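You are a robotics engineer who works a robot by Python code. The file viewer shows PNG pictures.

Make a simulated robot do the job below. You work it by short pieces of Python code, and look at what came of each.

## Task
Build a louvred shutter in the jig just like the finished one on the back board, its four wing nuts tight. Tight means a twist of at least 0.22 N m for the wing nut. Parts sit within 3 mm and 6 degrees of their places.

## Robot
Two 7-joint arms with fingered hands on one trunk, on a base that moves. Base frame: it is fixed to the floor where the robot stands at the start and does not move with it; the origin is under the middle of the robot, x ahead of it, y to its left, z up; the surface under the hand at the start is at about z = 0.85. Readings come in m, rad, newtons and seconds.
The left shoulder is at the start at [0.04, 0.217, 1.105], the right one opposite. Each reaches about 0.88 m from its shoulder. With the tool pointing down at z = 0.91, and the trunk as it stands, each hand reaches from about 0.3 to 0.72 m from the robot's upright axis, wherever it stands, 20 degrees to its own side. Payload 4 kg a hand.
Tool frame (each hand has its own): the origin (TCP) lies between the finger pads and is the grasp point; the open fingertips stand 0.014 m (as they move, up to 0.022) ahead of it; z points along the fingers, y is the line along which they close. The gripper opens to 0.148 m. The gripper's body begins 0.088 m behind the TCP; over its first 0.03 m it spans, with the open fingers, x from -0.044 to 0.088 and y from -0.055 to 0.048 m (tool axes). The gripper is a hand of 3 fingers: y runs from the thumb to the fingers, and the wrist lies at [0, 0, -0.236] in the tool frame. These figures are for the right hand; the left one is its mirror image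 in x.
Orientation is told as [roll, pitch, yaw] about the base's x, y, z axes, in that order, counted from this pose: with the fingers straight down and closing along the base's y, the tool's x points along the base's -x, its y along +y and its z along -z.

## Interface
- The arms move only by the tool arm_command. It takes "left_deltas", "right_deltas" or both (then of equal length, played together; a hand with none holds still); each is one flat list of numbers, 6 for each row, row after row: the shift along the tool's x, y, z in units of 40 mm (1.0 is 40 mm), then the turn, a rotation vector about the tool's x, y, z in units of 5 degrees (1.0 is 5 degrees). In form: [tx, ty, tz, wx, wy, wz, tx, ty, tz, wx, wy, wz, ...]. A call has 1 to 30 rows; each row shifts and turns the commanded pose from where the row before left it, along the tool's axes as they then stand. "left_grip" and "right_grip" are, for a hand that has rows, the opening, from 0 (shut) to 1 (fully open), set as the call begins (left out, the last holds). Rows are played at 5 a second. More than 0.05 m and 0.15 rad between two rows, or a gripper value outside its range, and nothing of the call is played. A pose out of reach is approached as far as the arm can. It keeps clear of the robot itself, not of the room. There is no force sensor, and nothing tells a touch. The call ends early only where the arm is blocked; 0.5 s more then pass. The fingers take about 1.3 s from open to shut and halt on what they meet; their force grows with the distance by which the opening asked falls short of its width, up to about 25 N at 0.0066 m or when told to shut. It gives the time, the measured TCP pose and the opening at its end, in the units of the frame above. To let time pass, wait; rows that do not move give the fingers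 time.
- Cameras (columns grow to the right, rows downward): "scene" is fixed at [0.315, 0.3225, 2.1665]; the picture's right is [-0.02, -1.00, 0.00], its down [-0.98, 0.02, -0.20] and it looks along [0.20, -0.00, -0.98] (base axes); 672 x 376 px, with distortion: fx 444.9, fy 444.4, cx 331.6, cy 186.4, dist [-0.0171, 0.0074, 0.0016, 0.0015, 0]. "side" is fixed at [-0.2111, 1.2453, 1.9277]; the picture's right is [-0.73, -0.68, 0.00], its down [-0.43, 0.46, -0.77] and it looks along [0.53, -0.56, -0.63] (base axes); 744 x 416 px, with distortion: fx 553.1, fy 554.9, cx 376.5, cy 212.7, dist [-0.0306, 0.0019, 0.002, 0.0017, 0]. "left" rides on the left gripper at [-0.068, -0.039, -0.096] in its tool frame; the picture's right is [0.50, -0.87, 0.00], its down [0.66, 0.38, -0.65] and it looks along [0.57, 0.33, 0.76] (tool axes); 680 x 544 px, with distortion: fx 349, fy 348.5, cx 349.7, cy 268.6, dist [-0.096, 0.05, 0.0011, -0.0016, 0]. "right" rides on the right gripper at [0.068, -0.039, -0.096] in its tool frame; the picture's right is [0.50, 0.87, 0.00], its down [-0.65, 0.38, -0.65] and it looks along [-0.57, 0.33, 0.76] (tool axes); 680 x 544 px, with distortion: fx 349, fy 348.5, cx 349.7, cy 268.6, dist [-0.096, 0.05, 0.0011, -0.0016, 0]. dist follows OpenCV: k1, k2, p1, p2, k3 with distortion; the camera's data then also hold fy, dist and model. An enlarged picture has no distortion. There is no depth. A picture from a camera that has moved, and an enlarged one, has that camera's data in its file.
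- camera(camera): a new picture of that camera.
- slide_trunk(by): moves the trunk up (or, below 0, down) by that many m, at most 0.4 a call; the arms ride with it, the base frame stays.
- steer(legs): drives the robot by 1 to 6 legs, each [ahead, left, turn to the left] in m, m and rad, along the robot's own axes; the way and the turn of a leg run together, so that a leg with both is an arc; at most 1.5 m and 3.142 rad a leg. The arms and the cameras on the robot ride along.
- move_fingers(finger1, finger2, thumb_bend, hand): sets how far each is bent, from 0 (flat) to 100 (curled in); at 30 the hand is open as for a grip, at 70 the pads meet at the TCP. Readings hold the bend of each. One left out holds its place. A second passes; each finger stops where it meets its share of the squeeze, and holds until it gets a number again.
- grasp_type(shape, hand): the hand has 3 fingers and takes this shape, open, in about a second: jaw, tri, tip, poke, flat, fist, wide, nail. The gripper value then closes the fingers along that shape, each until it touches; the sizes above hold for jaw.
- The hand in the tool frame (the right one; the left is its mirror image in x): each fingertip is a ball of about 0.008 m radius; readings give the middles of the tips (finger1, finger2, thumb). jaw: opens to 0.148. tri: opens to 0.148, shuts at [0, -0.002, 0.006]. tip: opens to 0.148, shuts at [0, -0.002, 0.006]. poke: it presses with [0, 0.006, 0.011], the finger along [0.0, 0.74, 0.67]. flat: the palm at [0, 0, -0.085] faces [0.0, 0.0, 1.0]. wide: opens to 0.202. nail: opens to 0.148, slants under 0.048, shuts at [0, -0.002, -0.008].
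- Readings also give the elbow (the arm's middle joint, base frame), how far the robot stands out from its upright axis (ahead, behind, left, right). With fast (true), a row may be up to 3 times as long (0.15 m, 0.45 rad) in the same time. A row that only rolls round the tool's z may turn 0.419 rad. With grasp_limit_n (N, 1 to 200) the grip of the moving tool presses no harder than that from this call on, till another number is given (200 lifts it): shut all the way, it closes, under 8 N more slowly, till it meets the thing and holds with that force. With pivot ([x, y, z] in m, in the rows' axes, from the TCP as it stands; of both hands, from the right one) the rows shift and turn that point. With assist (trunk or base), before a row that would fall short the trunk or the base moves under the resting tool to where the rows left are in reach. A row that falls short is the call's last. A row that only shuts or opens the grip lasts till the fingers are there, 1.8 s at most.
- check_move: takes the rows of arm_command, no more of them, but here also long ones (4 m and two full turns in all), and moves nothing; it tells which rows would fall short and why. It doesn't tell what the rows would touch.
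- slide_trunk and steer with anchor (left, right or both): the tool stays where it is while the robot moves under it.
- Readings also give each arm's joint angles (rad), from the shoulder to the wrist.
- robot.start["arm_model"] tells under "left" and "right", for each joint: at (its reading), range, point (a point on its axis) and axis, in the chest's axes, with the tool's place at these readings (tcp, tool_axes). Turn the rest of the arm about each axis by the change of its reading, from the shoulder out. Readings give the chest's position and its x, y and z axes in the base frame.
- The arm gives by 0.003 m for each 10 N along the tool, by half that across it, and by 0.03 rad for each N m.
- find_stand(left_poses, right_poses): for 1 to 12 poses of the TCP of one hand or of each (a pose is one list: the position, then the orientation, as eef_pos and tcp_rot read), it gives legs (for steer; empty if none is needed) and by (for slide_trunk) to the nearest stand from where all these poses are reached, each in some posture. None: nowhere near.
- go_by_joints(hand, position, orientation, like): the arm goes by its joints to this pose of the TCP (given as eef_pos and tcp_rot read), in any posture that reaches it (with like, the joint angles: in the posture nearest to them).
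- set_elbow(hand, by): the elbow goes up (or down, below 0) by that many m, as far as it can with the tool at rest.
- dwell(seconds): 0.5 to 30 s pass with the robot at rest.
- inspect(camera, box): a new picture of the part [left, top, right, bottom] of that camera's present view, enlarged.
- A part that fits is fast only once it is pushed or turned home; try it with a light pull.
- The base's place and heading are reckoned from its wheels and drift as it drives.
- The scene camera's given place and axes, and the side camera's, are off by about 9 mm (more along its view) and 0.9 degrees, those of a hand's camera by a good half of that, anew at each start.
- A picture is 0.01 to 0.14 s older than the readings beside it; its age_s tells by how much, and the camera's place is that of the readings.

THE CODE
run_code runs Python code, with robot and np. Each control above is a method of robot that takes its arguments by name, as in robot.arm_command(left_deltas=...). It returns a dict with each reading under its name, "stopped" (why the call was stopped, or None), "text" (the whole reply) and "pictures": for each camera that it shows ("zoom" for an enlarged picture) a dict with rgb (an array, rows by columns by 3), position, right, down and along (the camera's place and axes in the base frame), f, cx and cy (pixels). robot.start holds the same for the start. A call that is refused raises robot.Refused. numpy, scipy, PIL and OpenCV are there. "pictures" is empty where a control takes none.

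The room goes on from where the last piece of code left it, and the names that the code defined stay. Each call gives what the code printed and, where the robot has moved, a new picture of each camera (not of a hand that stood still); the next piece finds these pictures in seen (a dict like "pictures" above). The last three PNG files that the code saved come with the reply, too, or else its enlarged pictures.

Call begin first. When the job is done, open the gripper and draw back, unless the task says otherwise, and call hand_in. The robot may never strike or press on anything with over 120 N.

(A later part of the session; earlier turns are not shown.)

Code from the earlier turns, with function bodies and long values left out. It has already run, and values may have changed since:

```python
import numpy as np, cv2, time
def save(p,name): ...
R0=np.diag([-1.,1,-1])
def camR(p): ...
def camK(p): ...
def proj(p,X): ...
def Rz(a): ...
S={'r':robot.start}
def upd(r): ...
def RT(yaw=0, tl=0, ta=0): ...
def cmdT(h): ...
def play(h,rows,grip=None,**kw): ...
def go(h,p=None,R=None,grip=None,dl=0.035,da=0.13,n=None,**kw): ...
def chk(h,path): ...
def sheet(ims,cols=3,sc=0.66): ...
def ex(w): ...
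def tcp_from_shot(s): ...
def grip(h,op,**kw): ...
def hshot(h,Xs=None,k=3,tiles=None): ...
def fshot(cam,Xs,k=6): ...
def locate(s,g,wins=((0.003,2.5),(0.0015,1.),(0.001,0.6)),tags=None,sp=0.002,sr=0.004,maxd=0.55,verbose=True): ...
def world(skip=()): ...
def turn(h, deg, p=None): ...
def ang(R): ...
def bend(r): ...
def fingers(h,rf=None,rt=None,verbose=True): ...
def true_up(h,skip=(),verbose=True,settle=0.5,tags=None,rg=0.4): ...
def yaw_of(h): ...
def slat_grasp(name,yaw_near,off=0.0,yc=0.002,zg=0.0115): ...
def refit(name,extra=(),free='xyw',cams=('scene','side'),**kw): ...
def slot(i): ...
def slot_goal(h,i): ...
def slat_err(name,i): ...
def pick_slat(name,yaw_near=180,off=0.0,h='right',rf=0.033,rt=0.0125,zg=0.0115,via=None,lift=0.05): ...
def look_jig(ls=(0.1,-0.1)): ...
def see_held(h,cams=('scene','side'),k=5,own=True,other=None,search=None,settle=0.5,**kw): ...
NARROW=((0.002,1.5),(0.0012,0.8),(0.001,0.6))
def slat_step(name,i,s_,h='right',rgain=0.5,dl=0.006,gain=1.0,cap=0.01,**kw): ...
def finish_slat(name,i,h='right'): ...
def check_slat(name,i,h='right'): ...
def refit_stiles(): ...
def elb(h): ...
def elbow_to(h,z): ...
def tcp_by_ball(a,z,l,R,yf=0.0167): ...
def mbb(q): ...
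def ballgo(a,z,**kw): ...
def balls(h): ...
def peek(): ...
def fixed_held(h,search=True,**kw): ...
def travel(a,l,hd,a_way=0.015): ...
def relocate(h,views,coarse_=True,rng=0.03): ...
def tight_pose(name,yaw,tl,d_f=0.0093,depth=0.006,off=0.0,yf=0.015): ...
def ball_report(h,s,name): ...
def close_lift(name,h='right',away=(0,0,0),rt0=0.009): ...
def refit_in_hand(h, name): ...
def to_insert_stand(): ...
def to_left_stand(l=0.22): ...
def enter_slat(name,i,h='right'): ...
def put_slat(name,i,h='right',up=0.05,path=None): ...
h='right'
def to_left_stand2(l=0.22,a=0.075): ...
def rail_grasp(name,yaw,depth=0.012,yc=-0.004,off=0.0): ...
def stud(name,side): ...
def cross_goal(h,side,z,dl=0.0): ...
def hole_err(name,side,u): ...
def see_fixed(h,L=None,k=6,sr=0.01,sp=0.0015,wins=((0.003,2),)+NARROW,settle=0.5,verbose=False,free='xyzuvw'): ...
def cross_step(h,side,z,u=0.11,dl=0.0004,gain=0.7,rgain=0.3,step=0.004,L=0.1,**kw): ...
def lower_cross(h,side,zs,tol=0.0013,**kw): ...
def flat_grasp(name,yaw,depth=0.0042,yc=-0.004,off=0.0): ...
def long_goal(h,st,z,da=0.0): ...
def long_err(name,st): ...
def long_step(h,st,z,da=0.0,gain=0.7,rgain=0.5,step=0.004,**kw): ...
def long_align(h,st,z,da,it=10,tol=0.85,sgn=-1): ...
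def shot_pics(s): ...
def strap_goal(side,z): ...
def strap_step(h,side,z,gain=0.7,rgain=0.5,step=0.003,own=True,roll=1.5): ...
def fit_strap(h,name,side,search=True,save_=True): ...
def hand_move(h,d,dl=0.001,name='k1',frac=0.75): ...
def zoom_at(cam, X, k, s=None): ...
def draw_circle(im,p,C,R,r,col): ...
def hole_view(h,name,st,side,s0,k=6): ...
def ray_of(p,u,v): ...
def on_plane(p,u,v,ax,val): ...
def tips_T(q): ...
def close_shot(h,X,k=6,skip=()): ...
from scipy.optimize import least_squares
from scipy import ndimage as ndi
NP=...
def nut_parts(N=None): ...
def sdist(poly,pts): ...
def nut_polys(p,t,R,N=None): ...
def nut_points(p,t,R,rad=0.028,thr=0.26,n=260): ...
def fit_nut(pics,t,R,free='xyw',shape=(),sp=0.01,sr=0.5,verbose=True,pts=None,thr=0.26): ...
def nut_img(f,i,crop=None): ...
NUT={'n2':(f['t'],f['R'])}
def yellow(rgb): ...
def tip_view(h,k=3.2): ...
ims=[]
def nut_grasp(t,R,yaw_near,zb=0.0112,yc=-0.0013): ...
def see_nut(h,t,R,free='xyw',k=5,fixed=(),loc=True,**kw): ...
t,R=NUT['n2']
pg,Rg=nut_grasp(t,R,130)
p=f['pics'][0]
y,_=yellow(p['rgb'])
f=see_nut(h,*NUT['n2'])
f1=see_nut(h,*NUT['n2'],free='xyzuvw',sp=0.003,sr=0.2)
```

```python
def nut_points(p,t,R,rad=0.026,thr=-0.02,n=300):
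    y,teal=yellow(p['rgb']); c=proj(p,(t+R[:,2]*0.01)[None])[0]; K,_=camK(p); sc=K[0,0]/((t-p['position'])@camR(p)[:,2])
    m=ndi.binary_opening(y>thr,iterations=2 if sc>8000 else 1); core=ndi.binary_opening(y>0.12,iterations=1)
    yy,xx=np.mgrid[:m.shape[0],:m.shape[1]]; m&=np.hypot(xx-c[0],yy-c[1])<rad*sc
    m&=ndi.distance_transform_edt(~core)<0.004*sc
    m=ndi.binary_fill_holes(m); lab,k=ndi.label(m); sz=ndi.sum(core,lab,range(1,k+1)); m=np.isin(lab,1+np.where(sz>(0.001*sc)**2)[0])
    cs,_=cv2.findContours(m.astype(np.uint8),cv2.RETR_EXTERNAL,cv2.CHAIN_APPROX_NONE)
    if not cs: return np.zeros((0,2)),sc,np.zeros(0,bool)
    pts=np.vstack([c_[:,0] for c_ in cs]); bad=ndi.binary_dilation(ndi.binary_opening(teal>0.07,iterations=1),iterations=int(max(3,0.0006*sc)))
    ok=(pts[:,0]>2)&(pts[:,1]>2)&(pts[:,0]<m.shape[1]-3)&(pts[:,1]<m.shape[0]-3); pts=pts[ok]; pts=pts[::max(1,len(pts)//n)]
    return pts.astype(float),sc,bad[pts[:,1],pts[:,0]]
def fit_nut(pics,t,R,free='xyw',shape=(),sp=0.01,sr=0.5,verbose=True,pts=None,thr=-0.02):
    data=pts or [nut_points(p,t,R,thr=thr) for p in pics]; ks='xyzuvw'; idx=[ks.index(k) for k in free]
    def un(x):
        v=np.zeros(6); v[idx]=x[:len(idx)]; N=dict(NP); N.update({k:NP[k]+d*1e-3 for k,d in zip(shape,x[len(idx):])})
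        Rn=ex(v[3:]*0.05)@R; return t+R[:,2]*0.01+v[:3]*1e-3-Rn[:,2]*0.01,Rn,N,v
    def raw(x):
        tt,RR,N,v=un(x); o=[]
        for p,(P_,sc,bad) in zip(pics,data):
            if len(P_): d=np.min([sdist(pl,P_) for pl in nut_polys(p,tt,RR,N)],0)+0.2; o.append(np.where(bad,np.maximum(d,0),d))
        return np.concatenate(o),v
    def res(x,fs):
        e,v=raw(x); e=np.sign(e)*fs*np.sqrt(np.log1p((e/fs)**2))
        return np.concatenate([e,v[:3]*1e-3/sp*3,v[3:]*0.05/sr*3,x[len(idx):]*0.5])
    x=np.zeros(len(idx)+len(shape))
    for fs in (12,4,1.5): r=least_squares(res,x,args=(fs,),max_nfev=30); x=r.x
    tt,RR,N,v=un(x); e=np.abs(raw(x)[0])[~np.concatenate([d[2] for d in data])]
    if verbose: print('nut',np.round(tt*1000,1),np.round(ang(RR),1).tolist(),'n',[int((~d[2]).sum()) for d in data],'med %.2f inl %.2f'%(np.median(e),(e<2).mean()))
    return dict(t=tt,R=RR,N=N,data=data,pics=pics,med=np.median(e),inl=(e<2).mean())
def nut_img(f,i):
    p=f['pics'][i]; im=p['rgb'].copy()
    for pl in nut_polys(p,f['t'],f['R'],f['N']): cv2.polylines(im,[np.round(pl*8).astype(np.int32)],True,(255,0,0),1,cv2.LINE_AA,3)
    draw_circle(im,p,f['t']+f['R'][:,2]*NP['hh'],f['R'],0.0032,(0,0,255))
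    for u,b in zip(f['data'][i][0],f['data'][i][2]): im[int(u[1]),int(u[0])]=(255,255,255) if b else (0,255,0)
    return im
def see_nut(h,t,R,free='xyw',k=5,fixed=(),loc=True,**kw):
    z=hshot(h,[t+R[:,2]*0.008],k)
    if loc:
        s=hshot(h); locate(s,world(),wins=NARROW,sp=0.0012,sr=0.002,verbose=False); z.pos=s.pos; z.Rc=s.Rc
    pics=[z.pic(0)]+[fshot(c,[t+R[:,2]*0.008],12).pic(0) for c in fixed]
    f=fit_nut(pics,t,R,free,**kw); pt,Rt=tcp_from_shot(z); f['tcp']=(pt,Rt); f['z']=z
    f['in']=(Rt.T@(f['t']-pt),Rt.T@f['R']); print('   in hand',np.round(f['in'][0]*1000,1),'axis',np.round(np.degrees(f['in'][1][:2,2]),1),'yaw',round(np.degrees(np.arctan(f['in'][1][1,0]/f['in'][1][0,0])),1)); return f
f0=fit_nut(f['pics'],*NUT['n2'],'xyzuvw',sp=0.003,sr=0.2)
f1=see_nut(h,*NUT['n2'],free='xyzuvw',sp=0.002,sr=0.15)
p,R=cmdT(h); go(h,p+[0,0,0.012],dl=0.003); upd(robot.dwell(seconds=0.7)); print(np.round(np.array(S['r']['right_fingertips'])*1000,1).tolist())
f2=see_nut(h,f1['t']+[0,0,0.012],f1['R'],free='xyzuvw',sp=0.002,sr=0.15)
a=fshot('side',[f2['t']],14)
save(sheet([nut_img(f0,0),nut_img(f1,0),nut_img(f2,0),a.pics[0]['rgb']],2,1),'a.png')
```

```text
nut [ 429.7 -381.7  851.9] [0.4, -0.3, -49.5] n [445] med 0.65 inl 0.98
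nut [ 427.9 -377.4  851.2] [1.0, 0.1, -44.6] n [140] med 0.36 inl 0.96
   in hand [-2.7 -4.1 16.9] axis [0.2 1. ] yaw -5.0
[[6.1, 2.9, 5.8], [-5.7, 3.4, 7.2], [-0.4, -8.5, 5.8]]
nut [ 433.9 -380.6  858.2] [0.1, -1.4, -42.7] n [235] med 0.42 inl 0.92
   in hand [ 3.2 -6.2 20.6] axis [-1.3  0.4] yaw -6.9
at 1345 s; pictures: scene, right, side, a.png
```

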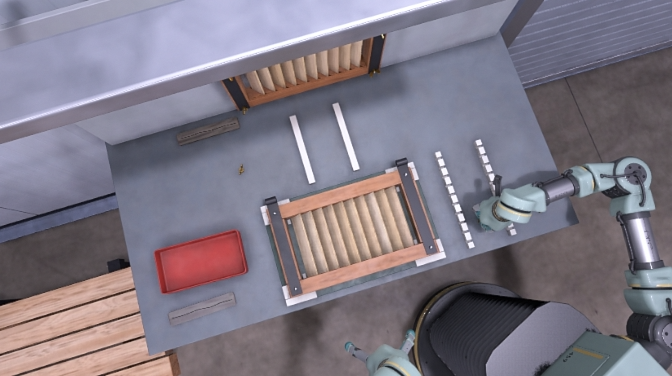

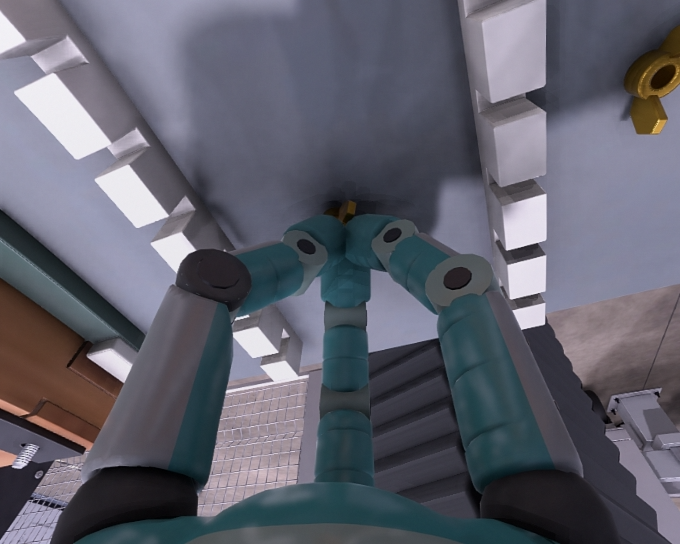

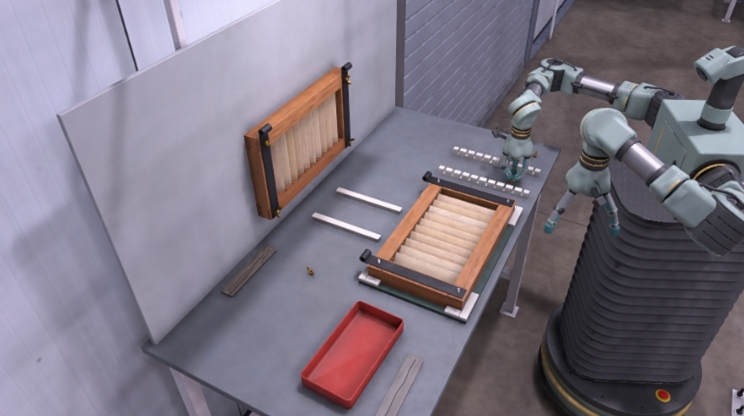

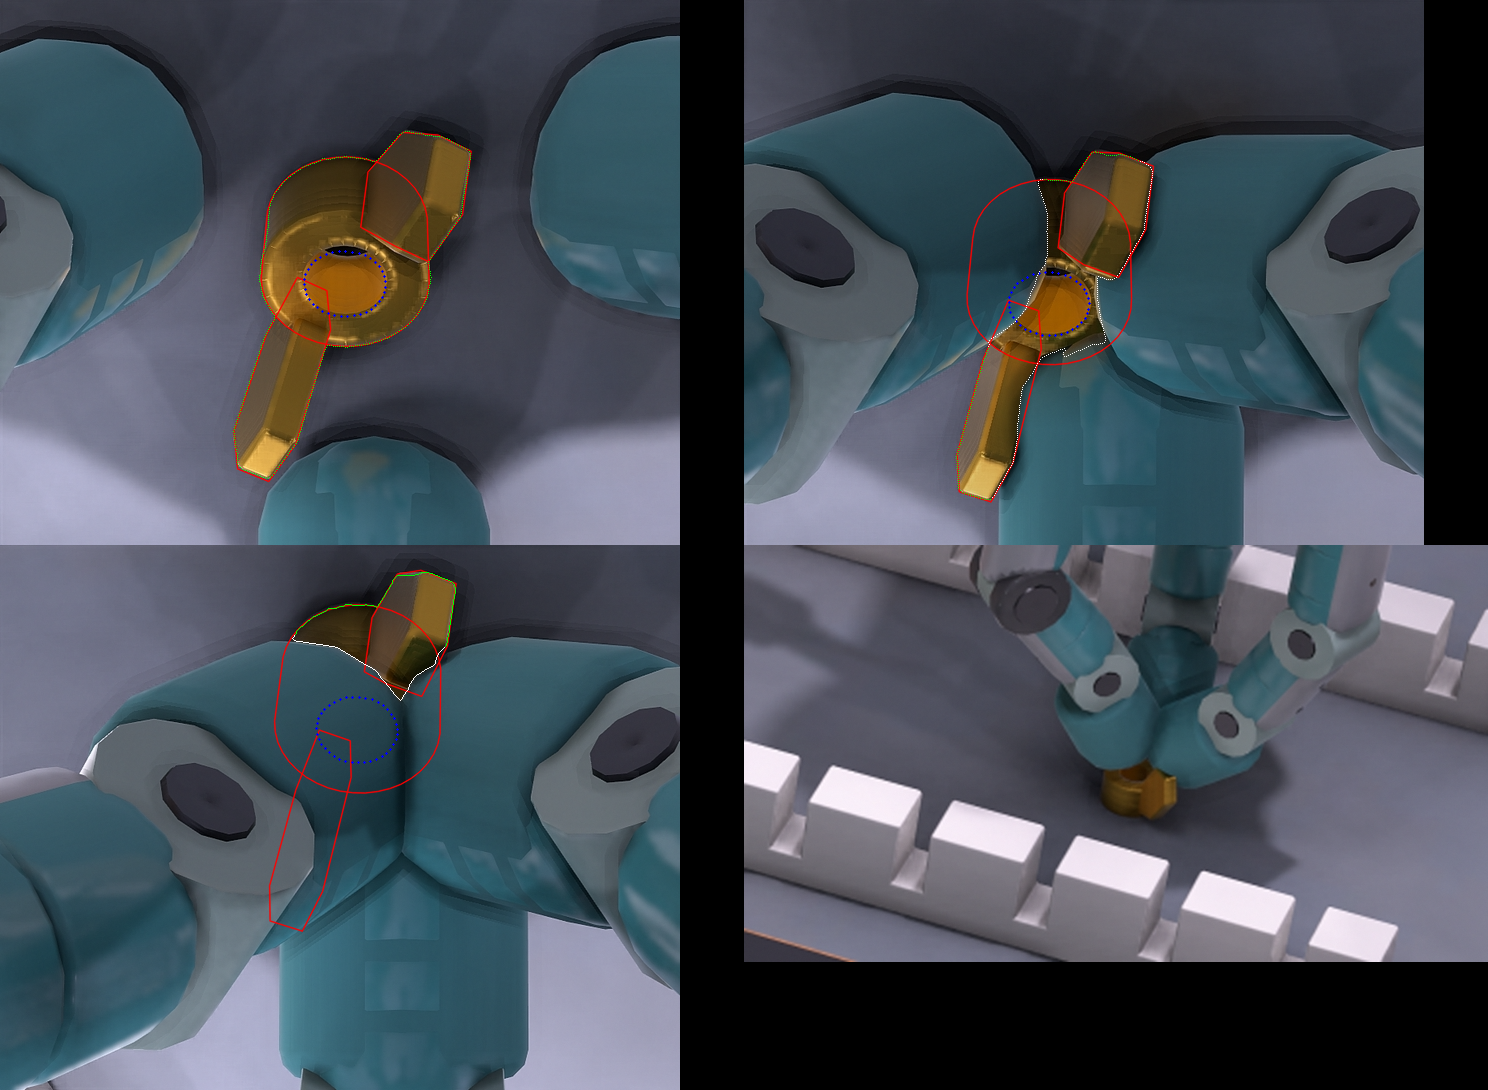

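```python
import inspect as _i
h='right'
p,R=cmdT(h); print(p,ang(R))
go(h,p+[0,0,0.03],dl=0.01)
grip(h,0.06)
t,Rn=NUT['n2']; print(t,ang(Rn))
f=see_nut(h,np.array([0.428,-0.377,t[2]]),Rz(np.radians(-44)),k=5)
print(NP)
save(nut_img(f,0),'a.png') if False else None
import inspect
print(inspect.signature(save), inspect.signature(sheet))
```

```text
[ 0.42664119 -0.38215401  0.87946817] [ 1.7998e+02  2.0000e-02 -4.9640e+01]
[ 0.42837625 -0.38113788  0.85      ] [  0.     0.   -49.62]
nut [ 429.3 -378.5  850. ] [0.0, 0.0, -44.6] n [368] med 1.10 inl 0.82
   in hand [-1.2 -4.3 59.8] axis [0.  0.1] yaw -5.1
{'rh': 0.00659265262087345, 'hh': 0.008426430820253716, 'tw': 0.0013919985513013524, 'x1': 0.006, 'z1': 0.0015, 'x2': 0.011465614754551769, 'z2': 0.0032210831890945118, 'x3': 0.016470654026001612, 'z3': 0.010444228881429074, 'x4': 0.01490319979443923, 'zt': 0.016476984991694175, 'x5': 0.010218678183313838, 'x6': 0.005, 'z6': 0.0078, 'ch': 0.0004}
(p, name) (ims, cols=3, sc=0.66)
at 1347 s; pictures: scene, right, side, 5020_zoom.png, 5021_zoom.png, 5022_zoom.png
```

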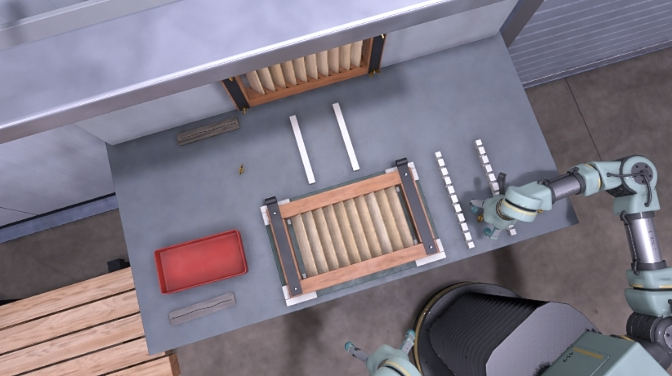

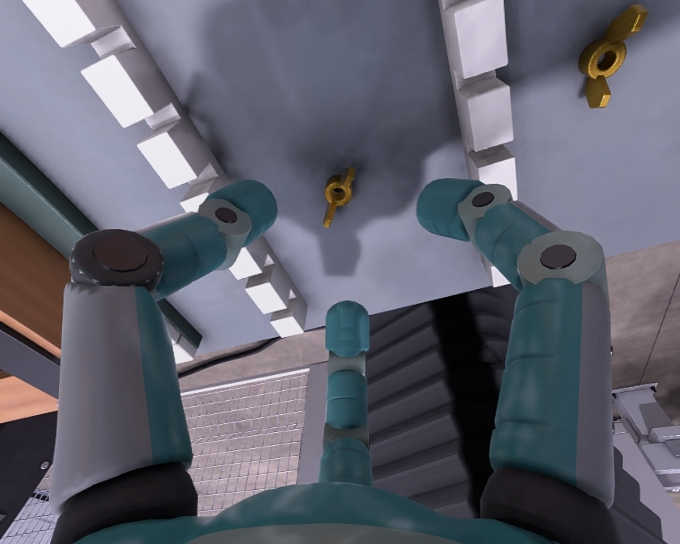

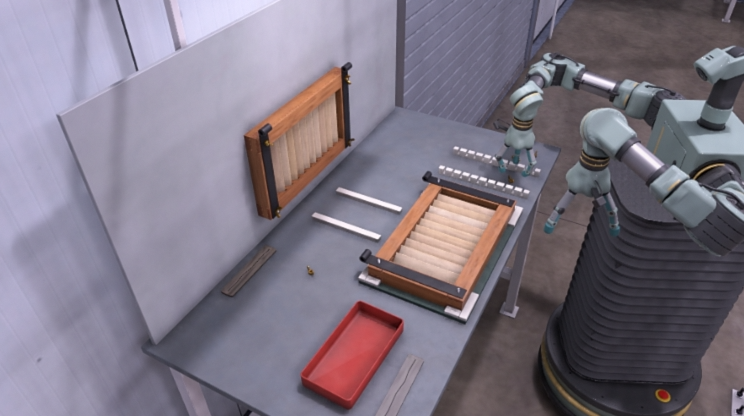

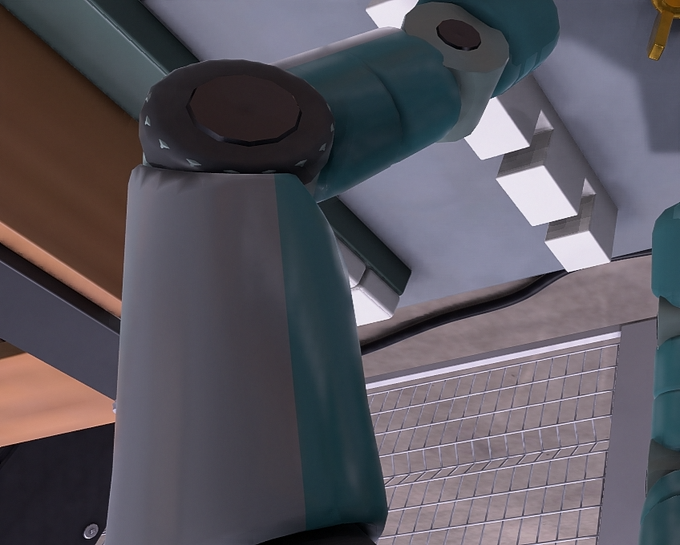

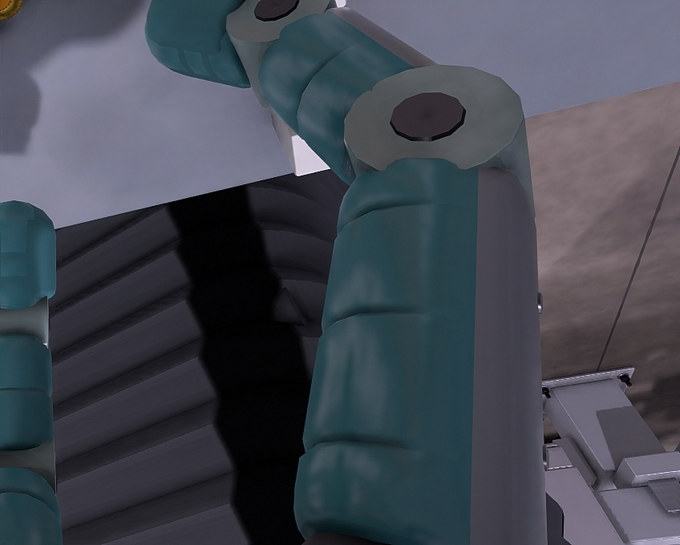

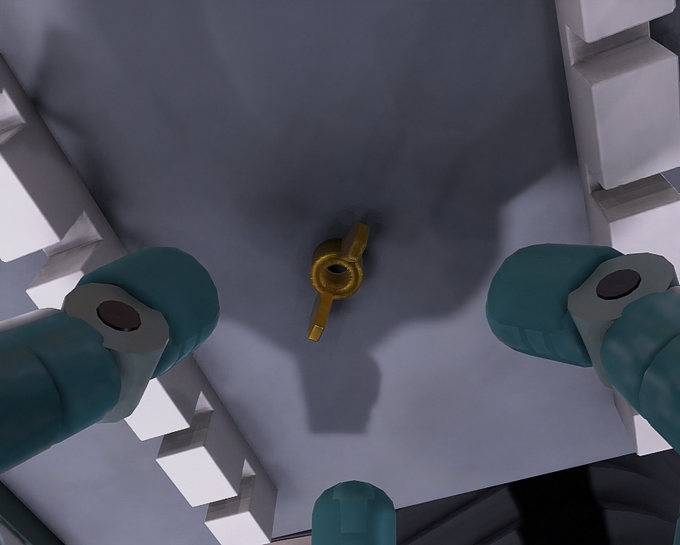

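```python
NUT['n2']=(f['t'].copy(),f['R'].copy())
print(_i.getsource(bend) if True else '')
print([round(bend(r),1) for r in (0.004,0.008,0.012,0.016,0.02,0.03,0.036)])
def fing(h,a=None,b=None,c=None):
    k={}
    if a is not None: k['finger1']=a
    if b is not None: k['finger2']=b
    if c is not None: k['thumb_bend']=c
    r=upd(robot.move_fingers(hand=h,**k)); print('tips',np.round(np.array(r[h+'_fingertips'])*1000,1).tolist(),r[h+'_bend']); return r
fingers(h,0.016,0.036)
fingers(h,0.008,0.029)
fing(h,72,72)
fing(h,74,74)
fingers(h,0.016,0.036)
```

```text
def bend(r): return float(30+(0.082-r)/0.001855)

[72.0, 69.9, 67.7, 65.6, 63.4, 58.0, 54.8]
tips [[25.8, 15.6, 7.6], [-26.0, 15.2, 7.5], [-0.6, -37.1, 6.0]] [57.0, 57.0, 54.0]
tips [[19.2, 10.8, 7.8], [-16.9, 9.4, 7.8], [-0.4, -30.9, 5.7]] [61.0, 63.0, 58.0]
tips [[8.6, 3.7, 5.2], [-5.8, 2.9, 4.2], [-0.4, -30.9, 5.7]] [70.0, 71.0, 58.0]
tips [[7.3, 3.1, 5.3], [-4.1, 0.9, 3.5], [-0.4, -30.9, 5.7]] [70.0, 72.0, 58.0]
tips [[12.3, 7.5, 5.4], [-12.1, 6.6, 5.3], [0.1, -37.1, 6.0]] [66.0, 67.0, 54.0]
at 1354 s; pictures: scene, right, side
```

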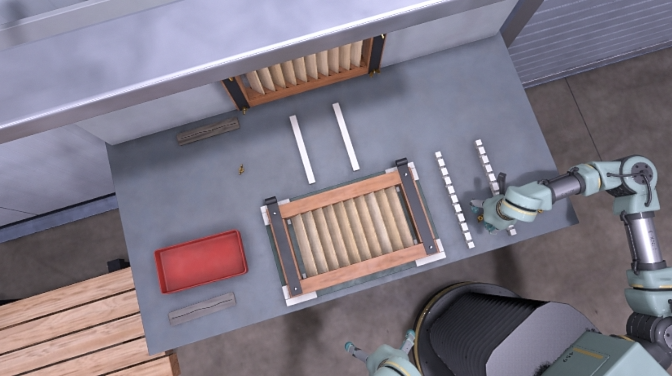

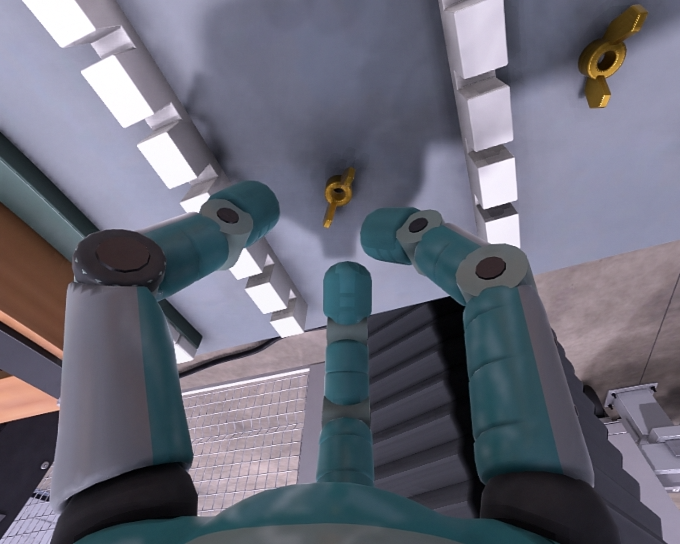

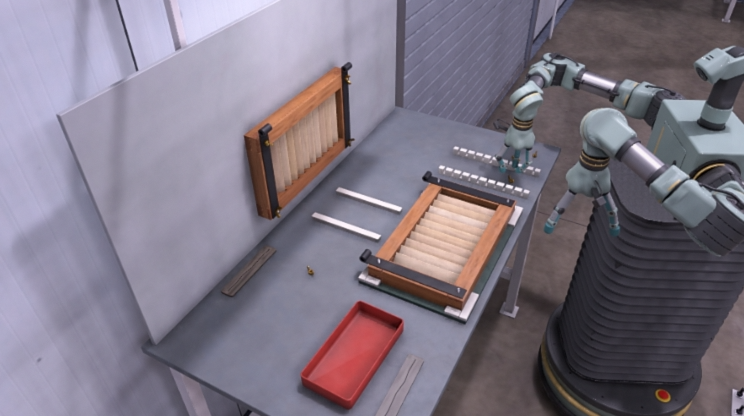

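```python
def tips(h): 
    T_=np.round(np.array(S['r'][h+'_fingertips'])*1000,1); print('tips',T_.tolist(),S['r'][h+'_bend']); return T_
upd(robot.dwell(seconds=1)); tips(h)
def wing_grasp(t,R,yaw_near,zb=0.012,yc=-0.0078):
    y=np.degrees(np.arctan2(R[1,0],R[0,0]))+90; y+=180*np.round((yaw_near-y)/180); Rg=RT(y)
    return t+[0,0,zb+0.0057]-Rg[:,1]*yc,Rg,y
t,Rn=NUT['n2']; pg,Rg,y=wing_grasp(t,Rn,220); print(pg,y)
print(chk(h,[(pg+[0,0,0.04],RT(180)),(pg+[0,0,0.04],Rg),(pg,Rg)]))
turn(h,y-130.36,pg+[0,0,0.04]); go(h,pg+[0,0,0.022],Rg)
print(S['r']['right_joint angles'],S['r']['right_elbow'])
s=true_up(h); go(h,pg+[0,0,0.02],Rg)
f=see_nut(h,t,Rn); save(nut_img(f,0),'a.png')
```

```text
tips [[15.0, 9.3, 5.7], [-15.0, 8.6, 5.8], [0.1, -37.1, 6.0]] [65.0, 65.0, 54.0]
[ 0.43482102 -0.38393655  0.8677    ] 225.39509857002528
every row is in reach
right fingertips at the last pose, as now bent (base frame): [[0.465, -0.123, 0.86], [0.449, -0.148, 0.86], [0.418, -0.111, 0.86]]
[1.759, 0.682, -1.766, 1.874, -1.995, 1.752, -1.307] [0.4799, -0.4082, 1.1546]
true-cmd [-0.4  1.9 -0.3 -1.4  1.9 -0.5] n 225 med 0.14 inl 0.90
nut [ 429.3 -378.3  850. ] [0.0, 0.0, -44.0] n [296] med 1.46 inl 0.74
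   in hand [ 0.3 -8.6 38.4] axis [-0.1 -0. ] yaw 89.3
at 1360 s; pictures: scene, right, side, a.png
```

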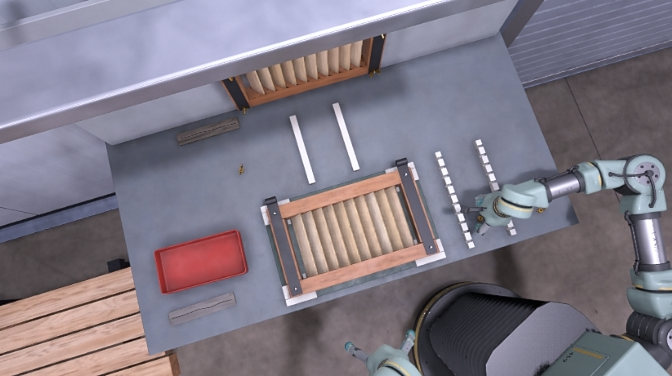

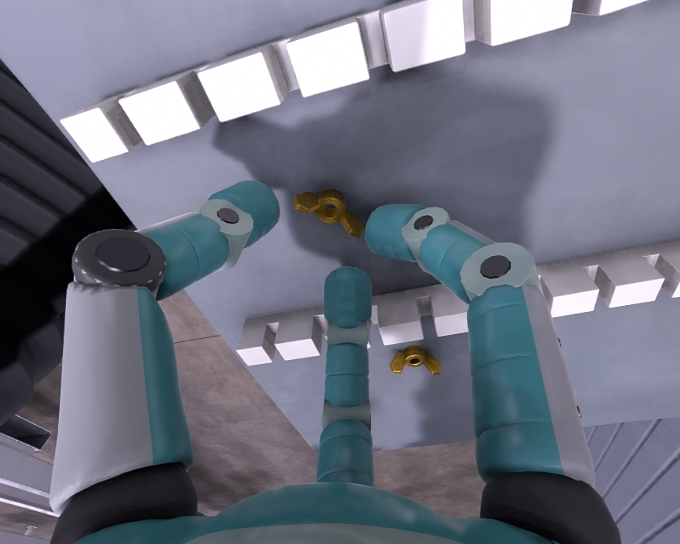

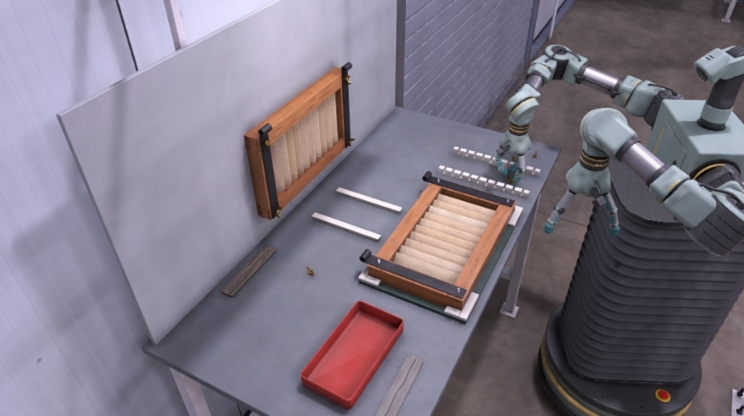

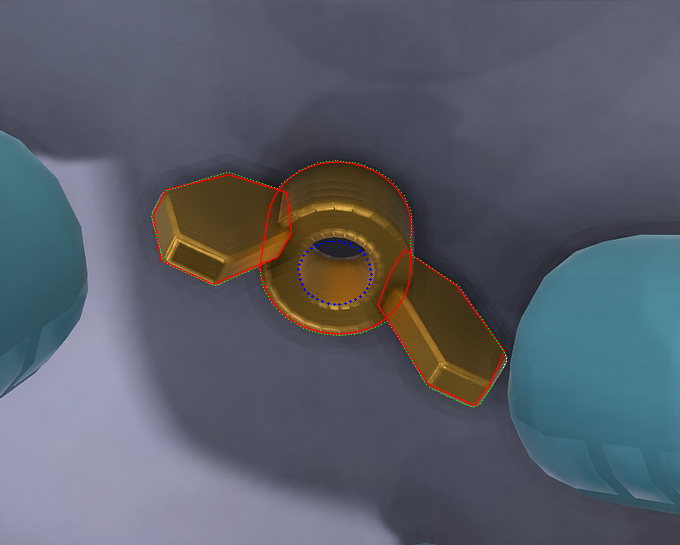

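```python
t,Rn=f['t'].copy(),f['R'].copy(); NUT['n2']=(t,Rn)
pg,Rg,y=wing_grasp(t,Rn,220)
go(h,pg+[0,0,0.005],Rg,dl=0.006); s=true_up(h); go(h,pg,Rg,dl=0.003)
f=see_nut(h,t,Rn)
fing(h,68,68); upd(robot.dwell(seconds=0.5)); tips(h)
fing(h,71,71); upd(robot.dwell(seconds=0.5)); tips(h)
f=see_nut(h,t,Rn); save(nut_img(f,0),'a.png')
```

```text
true-cmd [ 1.6 -1.2  0.7  6.8  0.1 -3. ] n 207 med 0.12 inl 0.86
nut [ 429.3 -378.3  850. ] [0.0, 0.0, -43.8] n [326] med 1.50 inl 0.66
   in hand [ 1.2 -7.2 17.7] axis [ 0.2 -0.3] yaw 89.6
tips [[10.4, 6.0, 5.8], [-10.5, 5.6, 5.4], [0.1, -37.1, 6.0]] [68.0, 68.0, 54.0]
tips [[10.4, 6.0, 5.8], [-10.5, 5.6, 5.4], [0.1, -37.1, 6.0]] [68.0, 68.0, 54.0]
tips [[8.3, 2.9, 5.9], [-8.2, 4.2, 6.0], [0.1, -37.1, 6.0]] [70.0, 70.0, 54.0]
tips [[7.5, 4.6, 5.4], [-7.6, 5.0, 5.6], [0.1, -37.1, 6.0]] [70.0, 70.0, 54.0]
nut [ 426.9 -378.8  850. ] [0.0, 0.0, -43.0] n [234] med 1.90 inl 0.52
   in hand [-0.9 -8.5 17.6] axis [ 0.3 -0.3] yaw 88.9
at 1366 s; pictures: scene, right, side, a.png
```

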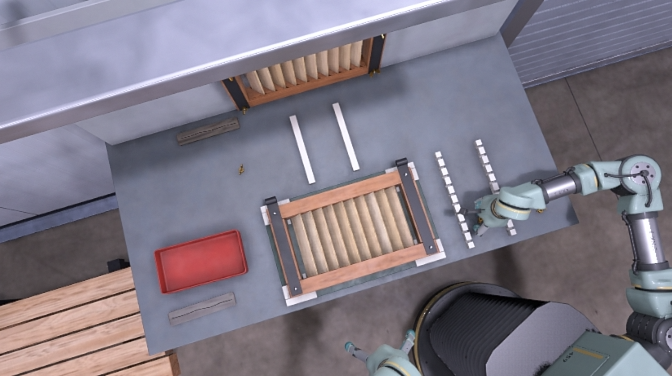

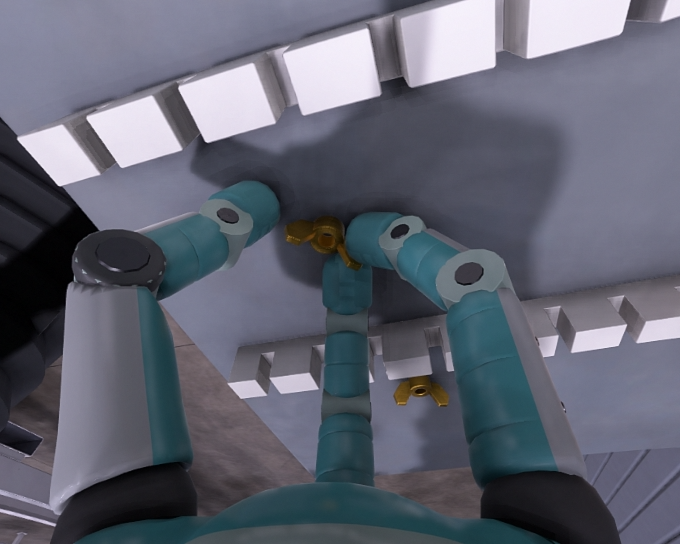

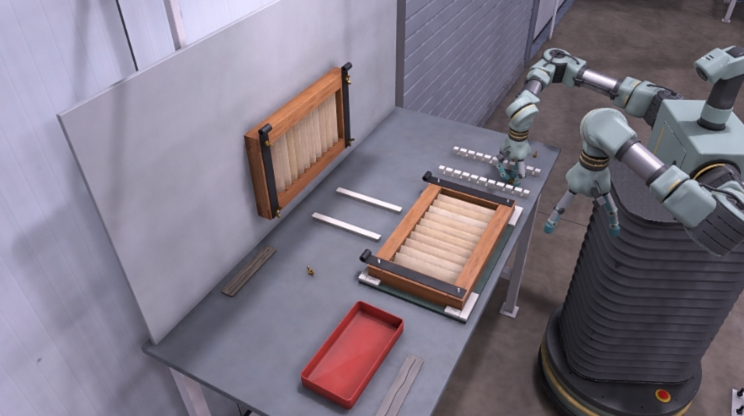

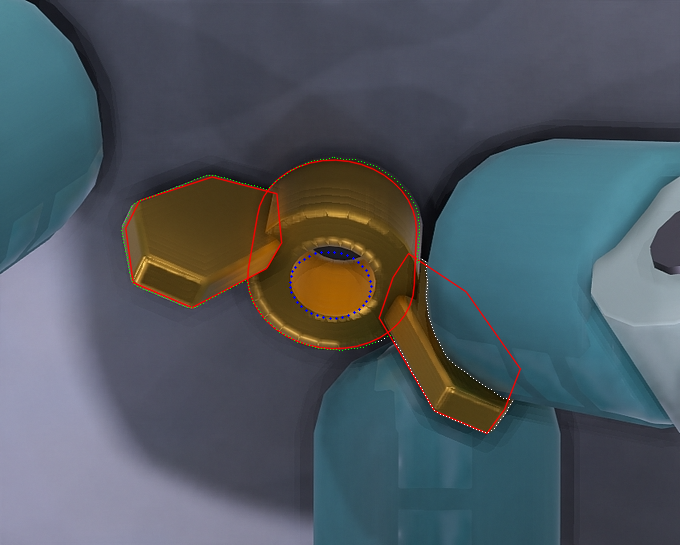

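```python
fingers(h,None,0.029); upd(robot.dwell(seconds=0.5)); tips(h)
f=see_nut(h,f['t'],f['R']); im1=nut_img(f,0)
fingers(h,None,0.0275); upd(robot.dwell(seconds=0.5)); tips(h)
f=see_nut(h,f['t'],f['R']); im2=nut_img(f,0)
p,R=cmdT(h); go(h,p+[0,0,0.004],dl=0.002); tips(h)
f2=see_nut(h,f['t']+[0,0,0.004],f['R'],free='xyzuvw',sp=0.002,sr=0.2,fixed=('side',)); im3=nut_img(f2,0); im4=nut_img(f2,1)
save(sheet([im1,im2,im3,im4],2,1.0),'a.png')
```

```text
tips [[6.9, 5.1, 5.6], [-7.6, 5.0, 5.6], [0.3, -31.2, 6.8]] [69.0, 69.0, 58.0]
tips [[6.9, 5.1, 5.6], [-7.6, 6.2, 6.4], [0.3, -31.2, 6.8]] [69.0, 69.0, 58.0]
nut [ 428.3 -379.9  850. ] [0.0, 0.0, -44.4] n [201] med 1.78 inl 0.57
   in hand [-0.7 -6.7 17.7] axis [ 0.3 -0.3] yaw -89.7
tips [[7.8, 6.3, 5.6], [-8.4, 7.0, 6.1], [-0.3, -27.2, 5.8]] [69.0, 69.0, 60.0]
tips [[7.8, 6.3, 5.6], [-8.4, 7.0, 6.1], [-0.3, -27.2, 5.8]] [69.0, 69.0, 60.0]
nut [ 430.5 -381.9  850. ] [0.0, 0.0, -42.9] n [159] med 1.45 inl 0.64
   in hand [-0.6 -3.8 17.6] axis [ 0.3 -0.3] yaw 88.8
tips [[7.8, 6.3, 5.6], [-8.4, 7.0, 6.1], [-0.3, -27.2, 5.8]] [69.0, 69.0, 60.0]
nut [ 430.4 -380.7  855. ] [1.4, 2.4, -44.4] n [158, 70] med 0.90 inl 0.81
   in hand [ 0.3 -4.3 16.4] axis [-1.1  2.1] yaw -89.8
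at 1369 s; pictures: scene, right, side, a.png
```

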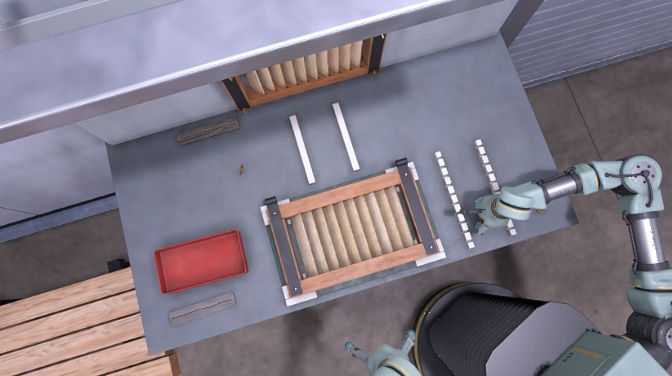

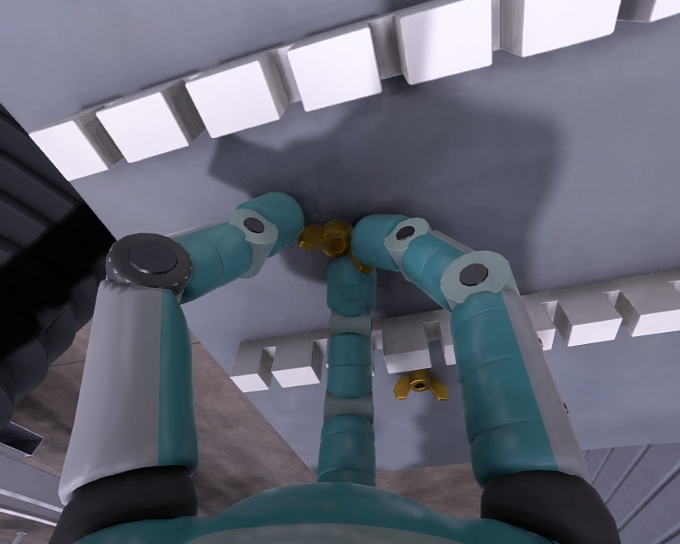

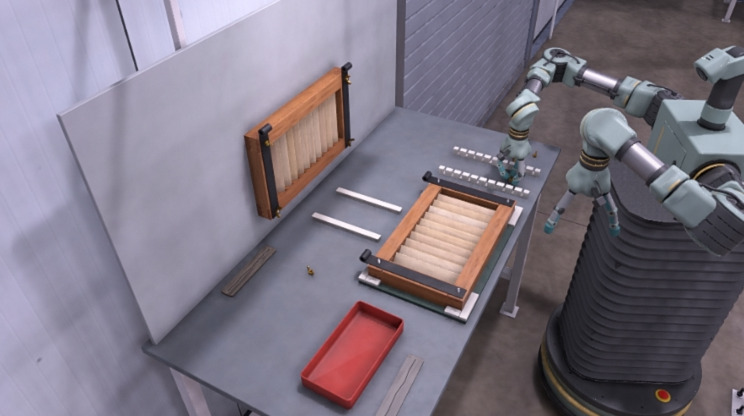

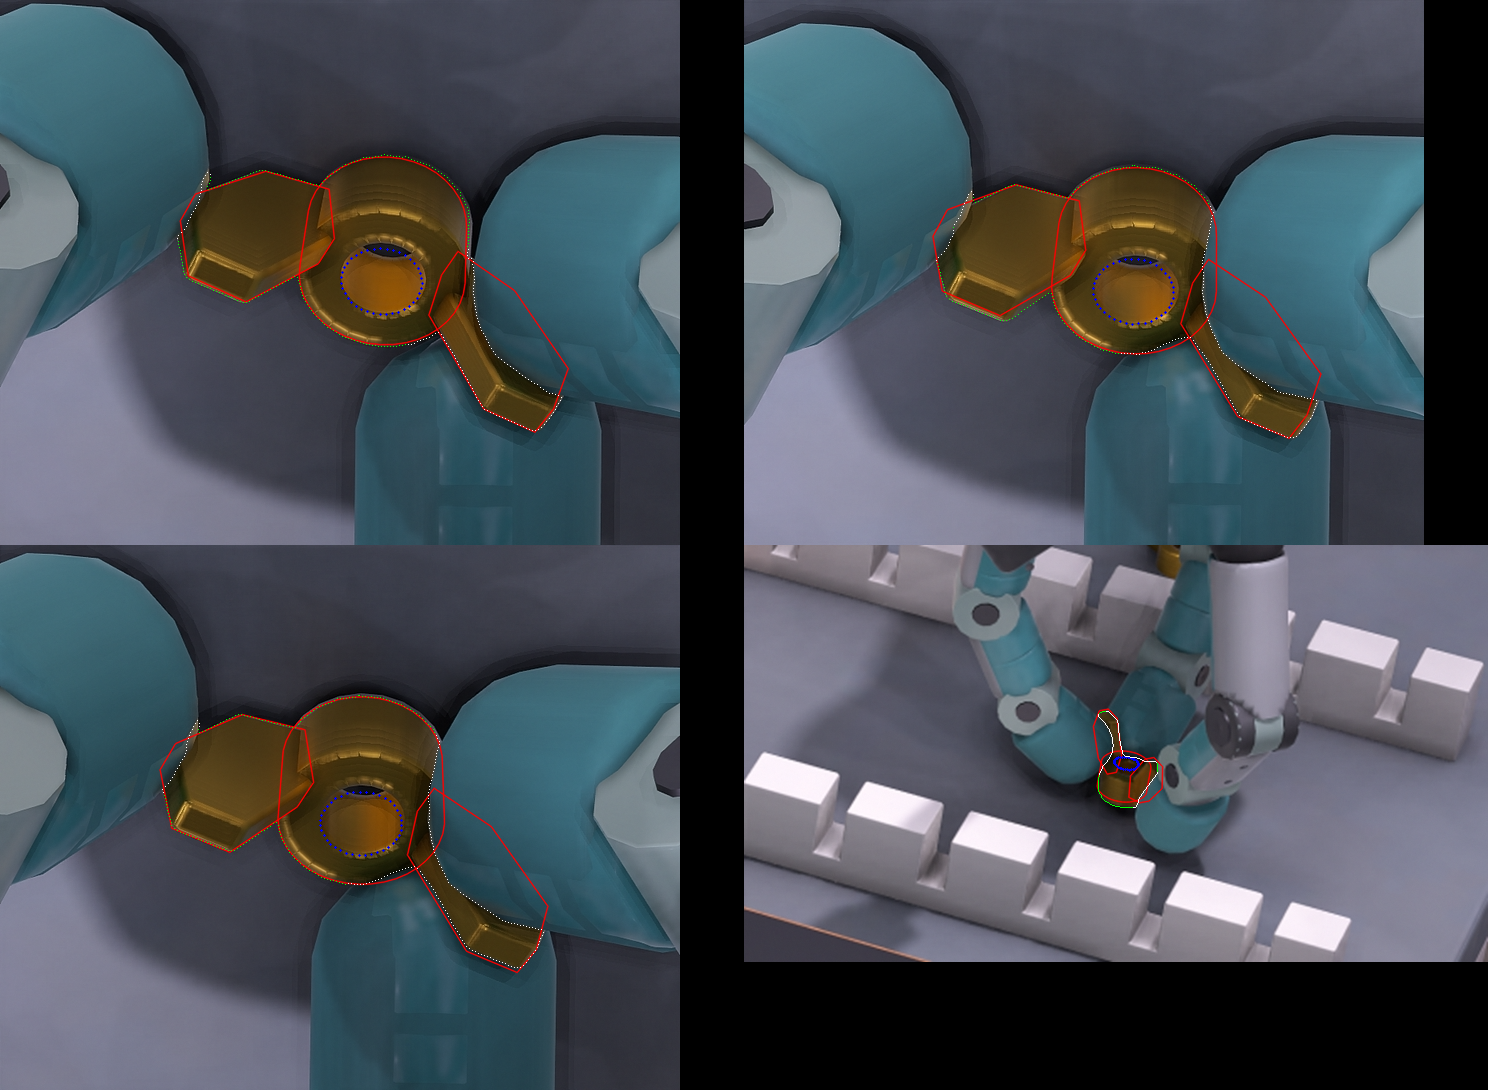

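```python
NIN=f2['in']
def nut_now(h):
    pt,Rt=cmdT(h); return pt+Rt@NIN[0],Rt@NIN[1]
p,R=cmdT(h); go(h,p+[0,0,0.008],dl=0.004); tips(h)
f=see_nut(h,*nut_now(h),free='xyzuvw',sp=0.002,sr=0.2,fixed=('side','scene')); ims=[nut_img(f,0),nut_img(f,1)]
upd(robot.dwell(seconds=5)); tips(h)
f=see_nut(h,*nut_now(h),free='xyzuvw',sp=0.002,sr=0.2,fixed=('side','scene')); ims+=[nut_img(f,0),nut_img(f,1)]
save(sheet(ims,2,1.0),'a.png')
```

```text
tips [[7.8, 6.3, 5.6], [-8.4, 7.0, 6.1], [-0.3, -27.2, 5.8]] [69.0, 69.0, 60.0]
nut [ 429.9 -381.6  861.2] [2.0, 1.8, -43.3] n [156, 72, 159] med 1.22 inl 0.68
   in hand [-0.6 -3.8 18. ] axis [-1.7  1.5] yaw 89.1
tips [[7.8, 6.3, 5.6], [-8.4, 7.0, 6.1], [-0.3, -27.2, 5.8]] [69.0, 69.0, 60.0]
nut [ 430.  -381.5  861.3] [2.1, 1.8, -43.2] n [156, 74, 156] med 1.16 inl 0.66
   in hand [-0.6 -3.8 18. ] axis [-1.8  1.5] yaw 89.1
at 1375 s; pictures: scene, right, side, a.png
```

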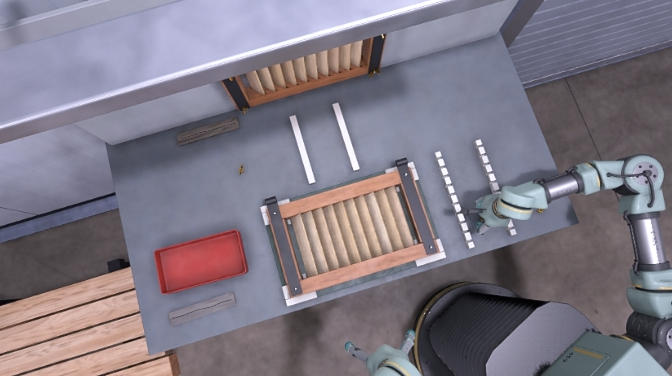

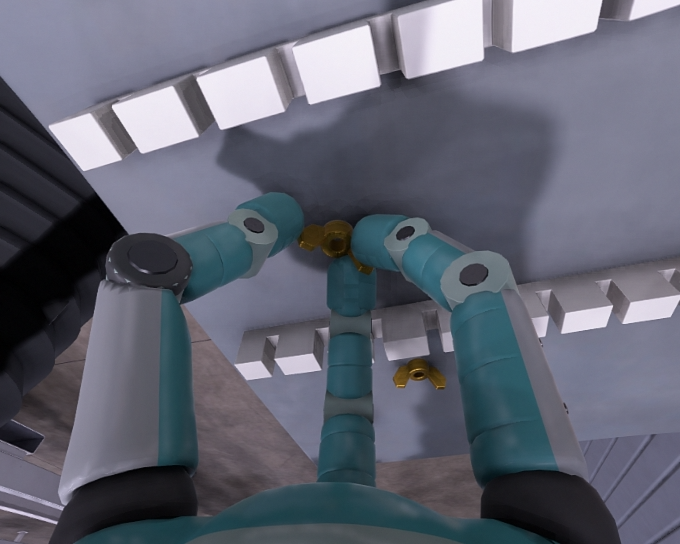

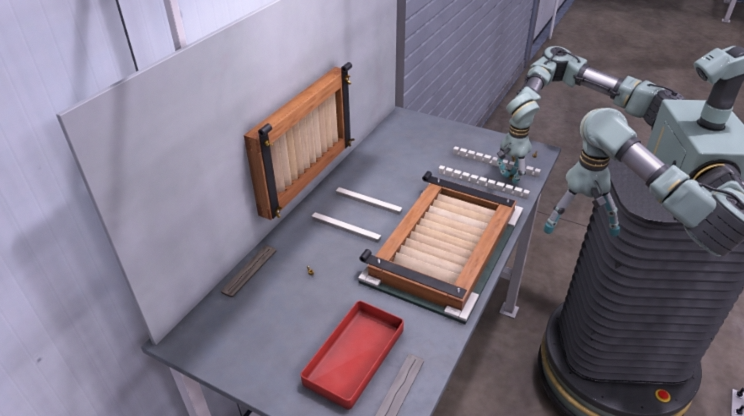

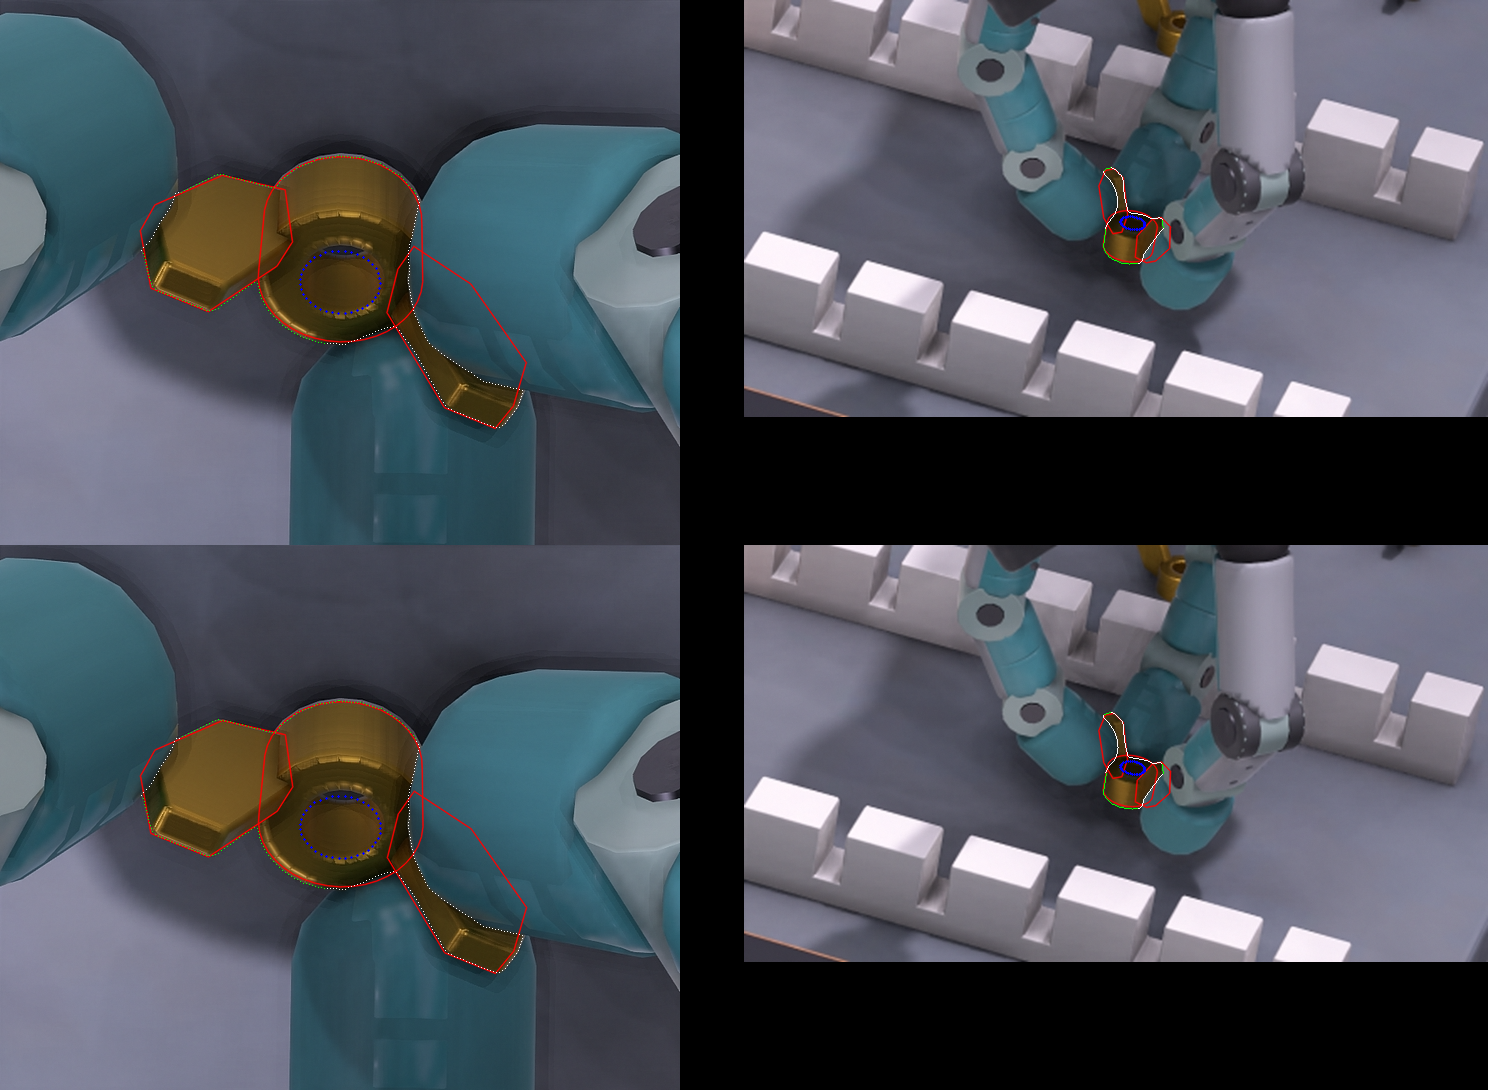

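```python
NIN=f['in']; X=stud('A',-1); print(X)
p,R=cmdT(h)
go(h,[p[0],p[1],0.965],dl=0.015)
tgt=np.array([X[0],X[1],0.9214+0.018+0.02])
print(chk(h,[(tgt,RT(225)),(tgt,RT(280))]))
go(h,[X[0],X[1],0.965],dl=0.025)
print(S['r']['right_joint angles'],S['r']['right_elbow']); tips(h)
f=see_nut(h,*nut_now(h),free='xyzuvw',sp=0.002,sr=0.2,fixed=('side','scene')); ims=[nut_img(f,0),nut_img(f,1),nut_img(f,2)]
save(sheet(ims,2,1.0),'a.png')
```

```text
[ 0.39054066 -0.19713368  0.862     ]
every row is in reach
right fingertips at the last pose, as now bent (base frame): [[0.369, 0.052, 0.952], [0.376, 0.037, 0.952], [0.341, 0.032, 0.952]]
[1.843, 0.168, -1.676, 1.445, -1.908, 1.88, -1.285] [0.4225, -0.2355, 1.2013]
tips [[7.8, 6.3, 5.6], [-8.4, 7.0, 6.1], [-0.3, -27.2, 5.8]] [69.0, 69.0, 60.0]
nut [ 385.1 -193.1  947.1] [1.8, 1.8, -44.2] n [153, 89, 193] med 2.77 inl 0.45
   in hand [-0.6 -3.8 17.9] axis [-1.6  2.2] yaw -89.9
at 1380 s; pictures: scene, right, side, a.png
```

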